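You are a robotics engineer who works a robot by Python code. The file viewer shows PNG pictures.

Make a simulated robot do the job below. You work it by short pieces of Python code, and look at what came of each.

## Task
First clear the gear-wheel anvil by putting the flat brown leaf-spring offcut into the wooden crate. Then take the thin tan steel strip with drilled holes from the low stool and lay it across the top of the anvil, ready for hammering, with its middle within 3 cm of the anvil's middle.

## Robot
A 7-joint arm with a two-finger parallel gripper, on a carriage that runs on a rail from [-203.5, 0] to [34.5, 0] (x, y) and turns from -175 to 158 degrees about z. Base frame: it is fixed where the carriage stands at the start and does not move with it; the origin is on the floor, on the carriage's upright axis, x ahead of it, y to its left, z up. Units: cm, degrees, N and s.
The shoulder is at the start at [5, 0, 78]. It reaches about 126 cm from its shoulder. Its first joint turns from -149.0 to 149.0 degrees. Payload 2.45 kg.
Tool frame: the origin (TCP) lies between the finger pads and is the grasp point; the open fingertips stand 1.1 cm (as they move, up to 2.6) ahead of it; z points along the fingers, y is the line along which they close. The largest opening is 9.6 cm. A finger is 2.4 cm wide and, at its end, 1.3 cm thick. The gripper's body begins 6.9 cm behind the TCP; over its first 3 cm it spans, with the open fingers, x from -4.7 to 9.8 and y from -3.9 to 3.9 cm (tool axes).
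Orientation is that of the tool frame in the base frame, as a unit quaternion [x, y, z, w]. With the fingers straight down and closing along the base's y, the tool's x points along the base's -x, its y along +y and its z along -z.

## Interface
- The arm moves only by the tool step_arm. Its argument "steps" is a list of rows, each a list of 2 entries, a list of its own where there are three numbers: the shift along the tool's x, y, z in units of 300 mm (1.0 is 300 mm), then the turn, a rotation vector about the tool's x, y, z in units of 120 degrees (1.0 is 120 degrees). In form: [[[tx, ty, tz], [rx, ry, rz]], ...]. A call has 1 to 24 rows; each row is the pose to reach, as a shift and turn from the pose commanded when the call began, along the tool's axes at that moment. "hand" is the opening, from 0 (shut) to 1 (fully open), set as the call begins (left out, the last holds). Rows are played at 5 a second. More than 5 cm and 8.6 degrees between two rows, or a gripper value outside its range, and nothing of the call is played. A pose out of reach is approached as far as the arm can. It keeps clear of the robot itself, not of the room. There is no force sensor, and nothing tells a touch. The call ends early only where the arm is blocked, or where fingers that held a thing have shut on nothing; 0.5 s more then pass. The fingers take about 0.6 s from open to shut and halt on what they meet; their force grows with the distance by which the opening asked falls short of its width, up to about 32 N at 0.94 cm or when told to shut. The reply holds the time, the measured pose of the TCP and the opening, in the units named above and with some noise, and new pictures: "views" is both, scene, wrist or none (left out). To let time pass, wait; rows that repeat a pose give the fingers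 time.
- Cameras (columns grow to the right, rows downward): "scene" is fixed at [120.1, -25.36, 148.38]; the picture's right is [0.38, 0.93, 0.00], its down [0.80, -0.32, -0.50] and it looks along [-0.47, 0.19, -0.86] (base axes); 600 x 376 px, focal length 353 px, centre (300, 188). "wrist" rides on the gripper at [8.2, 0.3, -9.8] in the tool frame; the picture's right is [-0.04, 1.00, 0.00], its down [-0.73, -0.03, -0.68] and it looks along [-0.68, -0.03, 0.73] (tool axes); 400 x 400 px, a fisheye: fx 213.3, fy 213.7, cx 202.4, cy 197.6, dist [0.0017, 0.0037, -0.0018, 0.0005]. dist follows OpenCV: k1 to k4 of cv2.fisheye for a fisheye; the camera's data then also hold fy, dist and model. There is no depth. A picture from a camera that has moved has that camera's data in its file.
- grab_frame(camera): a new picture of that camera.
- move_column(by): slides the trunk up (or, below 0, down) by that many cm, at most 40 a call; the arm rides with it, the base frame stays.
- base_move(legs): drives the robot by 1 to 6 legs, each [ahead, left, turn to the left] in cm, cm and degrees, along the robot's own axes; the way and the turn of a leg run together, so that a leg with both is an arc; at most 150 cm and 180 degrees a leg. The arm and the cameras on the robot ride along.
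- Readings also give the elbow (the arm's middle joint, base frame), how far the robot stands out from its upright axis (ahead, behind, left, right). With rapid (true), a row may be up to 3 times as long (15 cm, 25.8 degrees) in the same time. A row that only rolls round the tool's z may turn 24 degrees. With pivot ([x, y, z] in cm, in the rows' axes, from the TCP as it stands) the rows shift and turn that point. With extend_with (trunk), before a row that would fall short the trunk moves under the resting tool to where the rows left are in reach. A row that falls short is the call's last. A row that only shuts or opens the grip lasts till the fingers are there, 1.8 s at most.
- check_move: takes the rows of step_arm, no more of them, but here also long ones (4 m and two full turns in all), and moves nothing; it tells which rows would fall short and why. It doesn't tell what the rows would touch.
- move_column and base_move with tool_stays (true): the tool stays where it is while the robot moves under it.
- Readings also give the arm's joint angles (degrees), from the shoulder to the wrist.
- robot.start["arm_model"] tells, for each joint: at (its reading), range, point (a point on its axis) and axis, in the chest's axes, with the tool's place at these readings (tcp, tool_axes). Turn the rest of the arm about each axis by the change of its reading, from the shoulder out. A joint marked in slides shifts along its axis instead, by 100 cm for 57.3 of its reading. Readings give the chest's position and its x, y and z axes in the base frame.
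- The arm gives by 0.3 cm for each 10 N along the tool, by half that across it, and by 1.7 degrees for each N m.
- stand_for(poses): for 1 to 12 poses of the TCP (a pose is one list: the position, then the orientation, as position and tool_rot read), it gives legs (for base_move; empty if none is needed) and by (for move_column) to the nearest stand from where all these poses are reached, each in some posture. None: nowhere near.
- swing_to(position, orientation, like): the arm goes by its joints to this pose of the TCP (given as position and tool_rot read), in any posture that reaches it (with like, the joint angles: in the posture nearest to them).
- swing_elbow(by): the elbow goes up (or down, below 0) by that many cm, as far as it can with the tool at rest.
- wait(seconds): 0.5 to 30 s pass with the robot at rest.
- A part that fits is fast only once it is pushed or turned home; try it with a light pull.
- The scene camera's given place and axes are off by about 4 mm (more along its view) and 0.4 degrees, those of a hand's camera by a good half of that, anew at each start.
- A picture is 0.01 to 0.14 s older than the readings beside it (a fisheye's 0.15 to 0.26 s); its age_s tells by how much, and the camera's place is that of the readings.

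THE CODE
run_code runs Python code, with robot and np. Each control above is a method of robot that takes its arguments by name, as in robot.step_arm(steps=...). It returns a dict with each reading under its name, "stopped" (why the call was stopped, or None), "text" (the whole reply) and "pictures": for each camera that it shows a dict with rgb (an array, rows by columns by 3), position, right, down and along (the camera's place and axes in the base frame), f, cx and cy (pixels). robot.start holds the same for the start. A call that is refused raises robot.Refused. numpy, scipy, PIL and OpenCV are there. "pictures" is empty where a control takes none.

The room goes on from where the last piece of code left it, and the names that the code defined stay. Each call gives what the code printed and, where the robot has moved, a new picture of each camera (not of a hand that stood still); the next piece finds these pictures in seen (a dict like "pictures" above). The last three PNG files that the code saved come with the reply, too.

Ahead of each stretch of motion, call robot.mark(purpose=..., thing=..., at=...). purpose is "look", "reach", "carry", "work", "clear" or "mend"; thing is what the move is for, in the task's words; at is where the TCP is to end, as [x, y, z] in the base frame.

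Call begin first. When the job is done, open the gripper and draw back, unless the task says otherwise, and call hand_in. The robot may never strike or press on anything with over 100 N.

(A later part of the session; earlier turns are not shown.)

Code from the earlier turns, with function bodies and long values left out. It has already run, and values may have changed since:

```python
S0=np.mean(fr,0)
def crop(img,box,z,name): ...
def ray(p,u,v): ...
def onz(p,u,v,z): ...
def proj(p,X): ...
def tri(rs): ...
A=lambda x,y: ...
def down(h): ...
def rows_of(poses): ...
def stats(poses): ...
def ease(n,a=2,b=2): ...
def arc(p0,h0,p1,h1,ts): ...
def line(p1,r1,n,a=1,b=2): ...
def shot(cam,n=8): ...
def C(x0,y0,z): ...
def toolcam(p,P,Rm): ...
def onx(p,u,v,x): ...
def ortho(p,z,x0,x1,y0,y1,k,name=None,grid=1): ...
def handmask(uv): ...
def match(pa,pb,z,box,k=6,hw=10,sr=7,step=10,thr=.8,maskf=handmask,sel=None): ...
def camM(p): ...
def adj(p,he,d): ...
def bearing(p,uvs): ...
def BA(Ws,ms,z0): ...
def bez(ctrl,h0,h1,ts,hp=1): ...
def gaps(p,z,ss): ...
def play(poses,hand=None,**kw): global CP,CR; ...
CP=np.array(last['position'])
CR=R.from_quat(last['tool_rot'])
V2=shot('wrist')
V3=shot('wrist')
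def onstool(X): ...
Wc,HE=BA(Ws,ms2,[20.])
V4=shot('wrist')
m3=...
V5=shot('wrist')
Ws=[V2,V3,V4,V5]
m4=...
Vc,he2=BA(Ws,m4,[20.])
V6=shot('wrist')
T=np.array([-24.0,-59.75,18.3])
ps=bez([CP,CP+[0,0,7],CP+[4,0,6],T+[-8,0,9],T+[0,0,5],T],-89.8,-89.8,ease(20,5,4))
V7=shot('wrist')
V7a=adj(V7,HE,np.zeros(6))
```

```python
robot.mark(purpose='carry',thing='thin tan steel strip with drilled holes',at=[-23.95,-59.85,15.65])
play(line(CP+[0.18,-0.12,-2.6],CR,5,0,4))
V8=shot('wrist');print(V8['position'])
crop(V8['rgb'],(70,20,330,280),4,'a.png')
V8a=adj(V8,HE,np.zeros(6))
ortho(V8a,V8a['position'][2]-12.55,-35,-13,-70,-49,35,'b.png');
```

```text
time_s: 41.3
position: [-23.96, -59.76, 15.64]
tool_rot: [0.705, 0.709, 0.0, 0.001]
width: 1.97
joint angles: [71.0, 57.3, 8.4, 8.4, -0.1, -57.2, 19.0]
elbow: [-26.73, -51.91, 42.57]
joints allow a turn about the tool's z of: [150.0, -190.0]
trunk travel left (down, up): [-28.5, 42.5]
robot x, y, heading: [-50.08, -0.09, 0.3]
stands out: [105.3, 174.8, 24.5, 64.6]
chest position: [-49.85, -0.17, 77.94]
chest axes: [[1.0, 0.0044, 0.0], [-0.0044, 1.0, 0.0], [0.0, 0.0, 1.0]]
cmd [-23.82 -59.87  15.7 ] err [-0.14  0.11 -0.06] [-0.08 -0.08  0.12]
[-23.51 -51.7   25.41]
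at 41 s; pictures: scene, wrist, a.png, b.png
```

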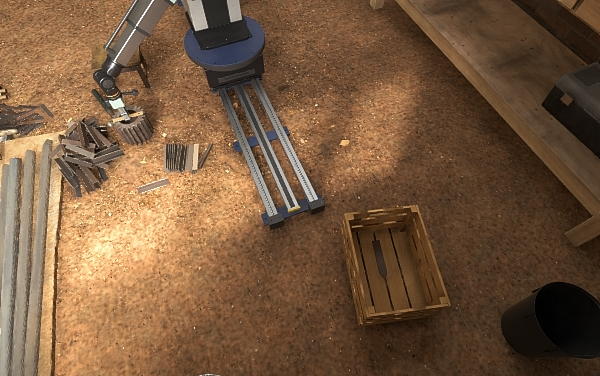

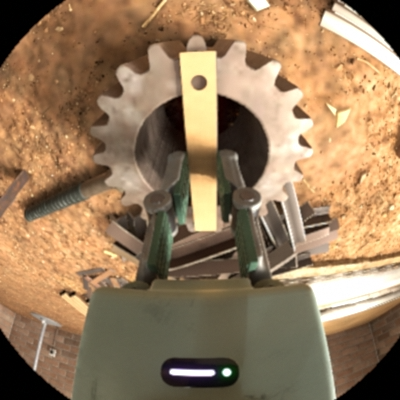

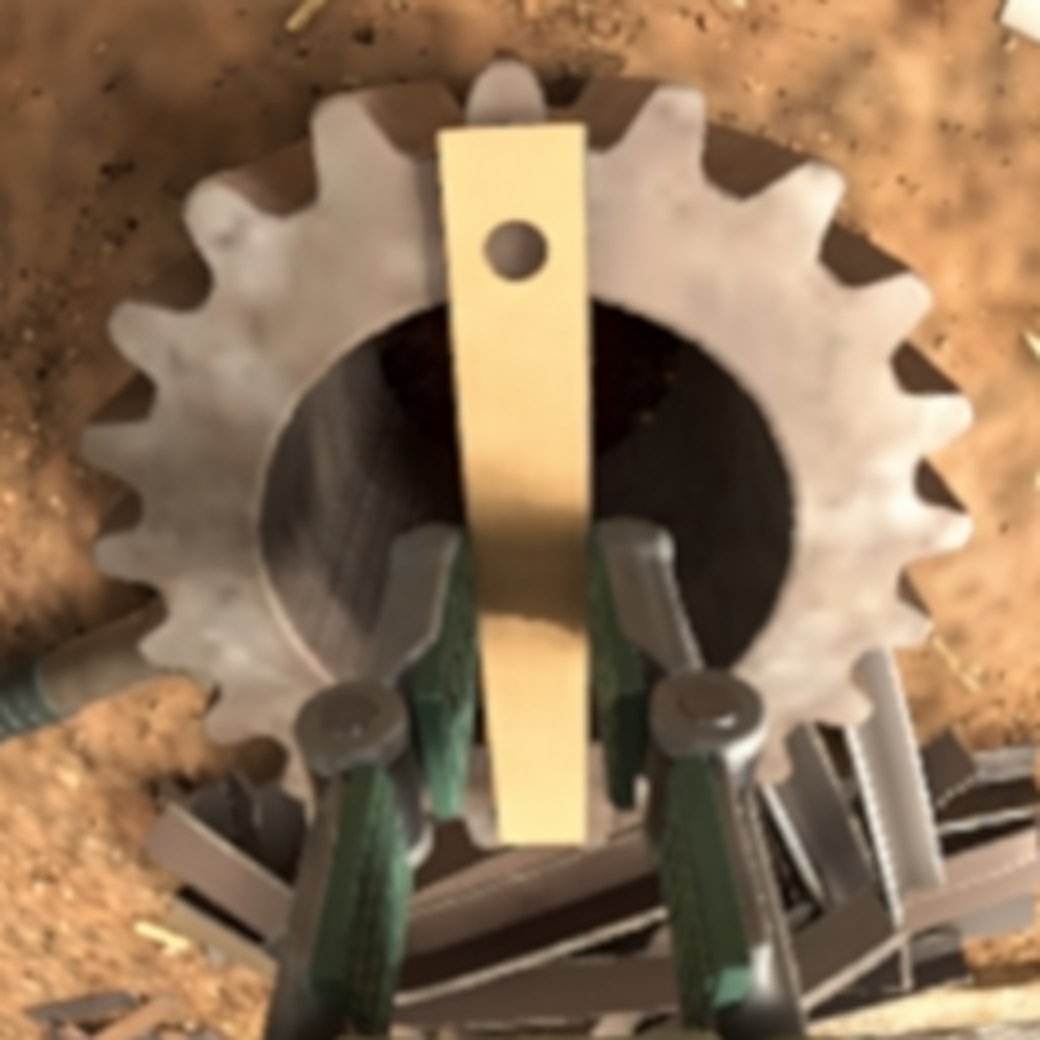

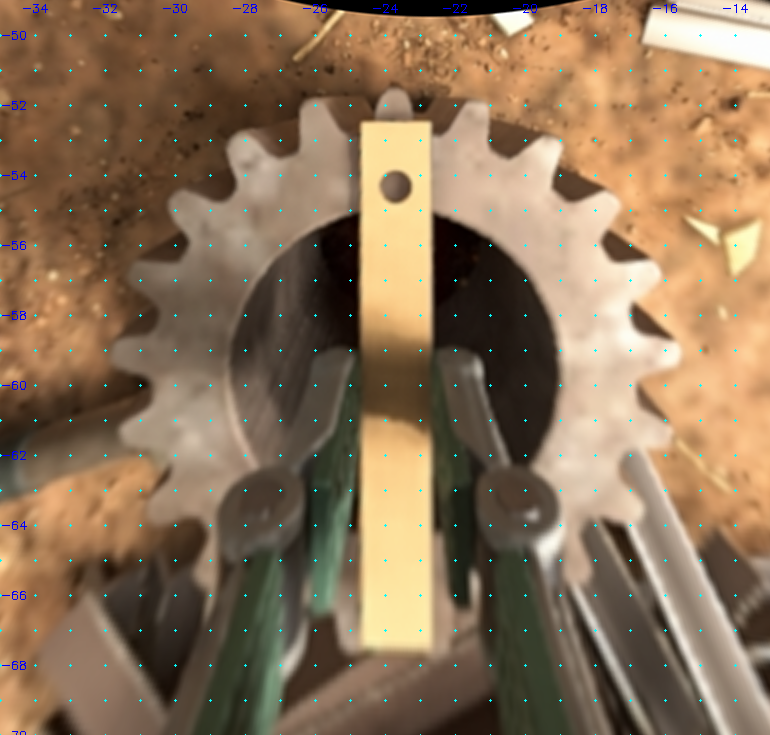

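```python
robot.mark(purpose='clear',thing='thin tan steel strip with drilled holes',at=[-24,-57,35])
play([(CP,CR)],hand=0.5)
ps=bez([CP,CP+[0,0,10],[-23.9,-57,35]],-89.8,-89.8,ease(7,2,2));print(stats(ps))
play(ps,hand=0.8)
V9=shot('wrist');S9=shot('scene')
V9a=adj(V9,HE,np.zeros(6))
ortho(V9a,13.1,-35,-13,-70,-49,35,'a.png')
crop(S9['rgb'],(60,20,200,160),6,'b.png')
d=np.abs(S9['rgb']*S0.mean()/S9['rgb'].mean()-S0)*3
crop(d,(0,0,600,376),2,'c.png')
```

```text
time_s: 42.0
position: [-23.96, -59.76, 15.64]
tool_rot: [0.705, 0.709, 0.0, 0.001]
width: 4.81
joint angles: [71.0, 57.3, 8.4, 8.4, -0.1, -57.1, 19.0]
elbow: [-26.73, -51.91, 42.57]
joints allow a turn about the tool's z of: [150.0, -190.0]
trunk travel left (down, up): [-28.5, 42.5]
robot x, y, heading: [-50.08, -0.09, 0.3]
stands out: [105.3, 174.8, 24.5, 64.6]
chest position: [-49.85, -0.17, 77.94]
chest axes: [[1.0, 0.0044, 0.0], [-0.0044, 1.0, 0.0], [0.0, 0.0, 1.0]]
cmd [-23.82 -59.87  15.7 ] err [-0.14  0.11 -0.06] [-0.08 -0.08  0.12]
(7, np.float64(3.9166519030911604), np.float64(0.0))
time_s: 43.9
position: [-24.05, -57.1, 34.94]
tool_rot: [0.705, 0.709, 0.0, 0.001]
width: 7.75
joint angles: [70.2, 70.6, 5.3, 5.3, -0.1, -70.5, 19.9]
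elbow: [-27.6, -48.26, 59.95]
joints allow a turn about the tool's z of: [150.0, -190.0]
trunk travel left (down, up): [-28.5, 42.5]
robot x, y, heading: [-50.08, -0.09, 0.3]
stands out: [105.3, 174.8, 24.5, 61.9]
chest position: [-49.85, -0.17, 77.94]
chest axes: [[1.0, 0.0044, 0.0], [-0.0044, 1.0, 0.0], [0.0, 0.0, 1.0]]
cmd [-23.9 -57.   35. ] err [-0.15 -0.1  -0.06] [-0.08 -0.08  0.12]
at 44 s; pictures: scene, wrist, a.png, b.png, c.png
```

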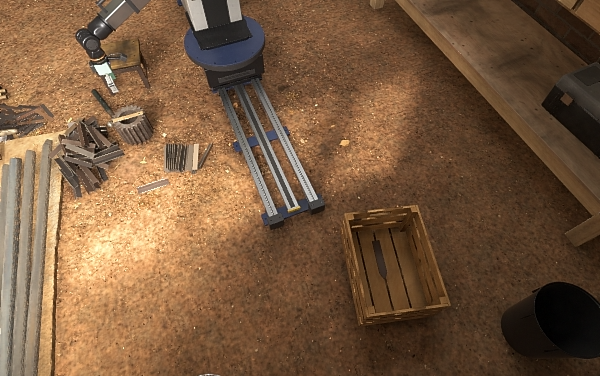

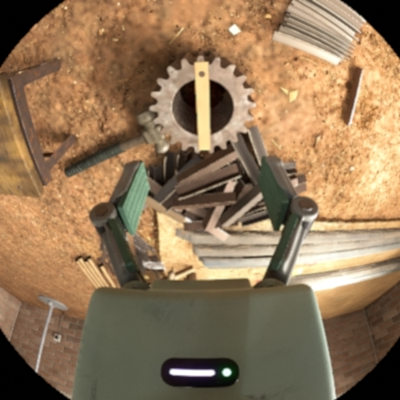

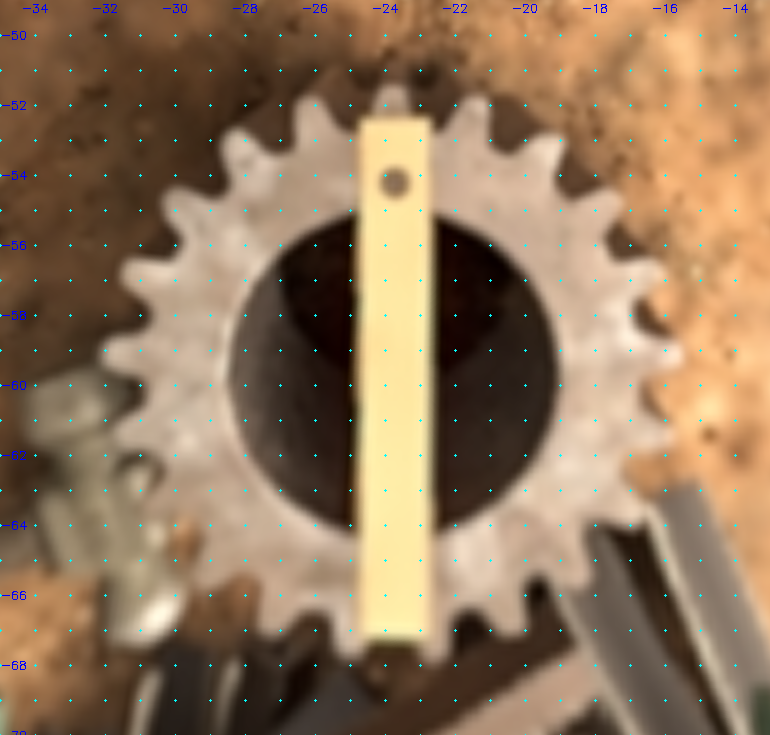

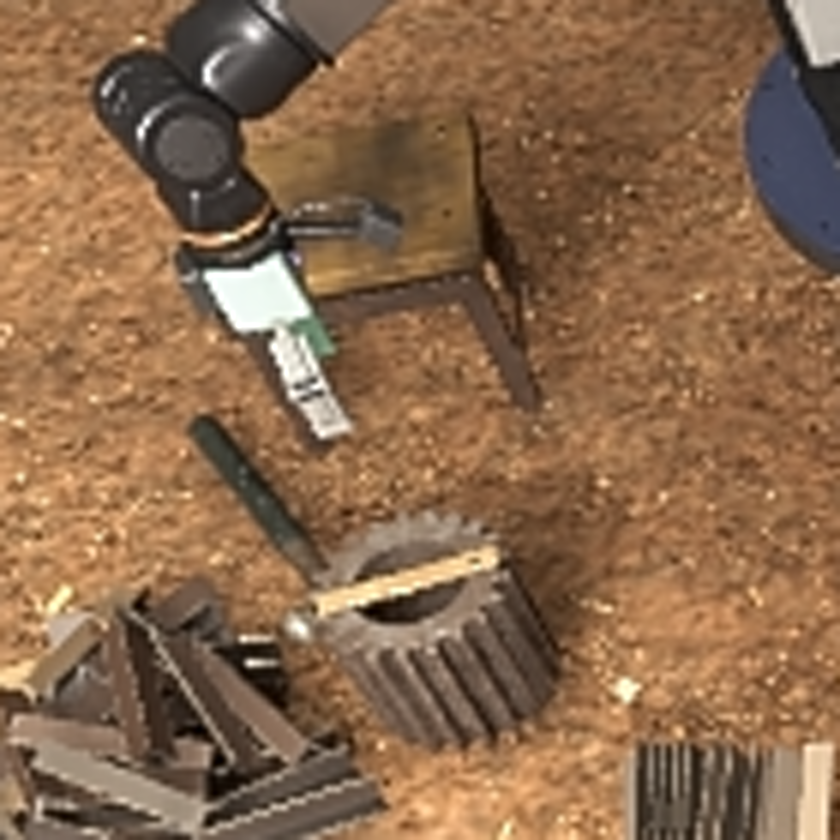

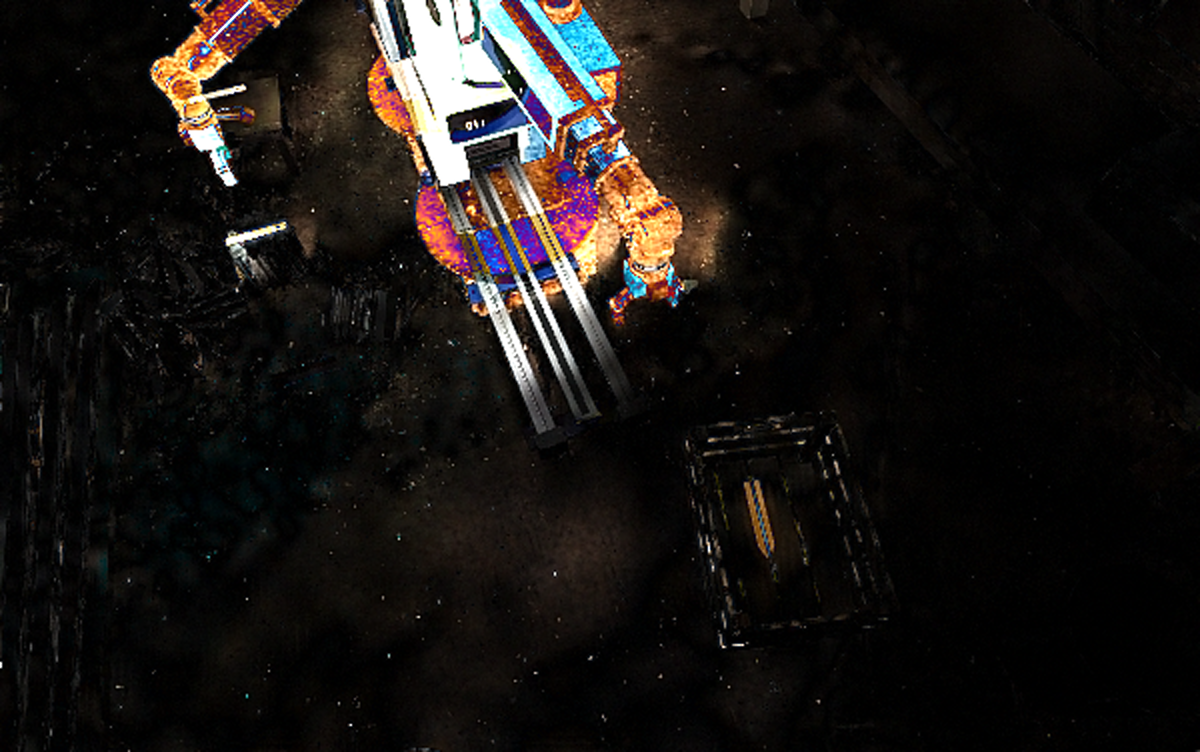

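Request:
hand_in()

```text
Handed in.
```

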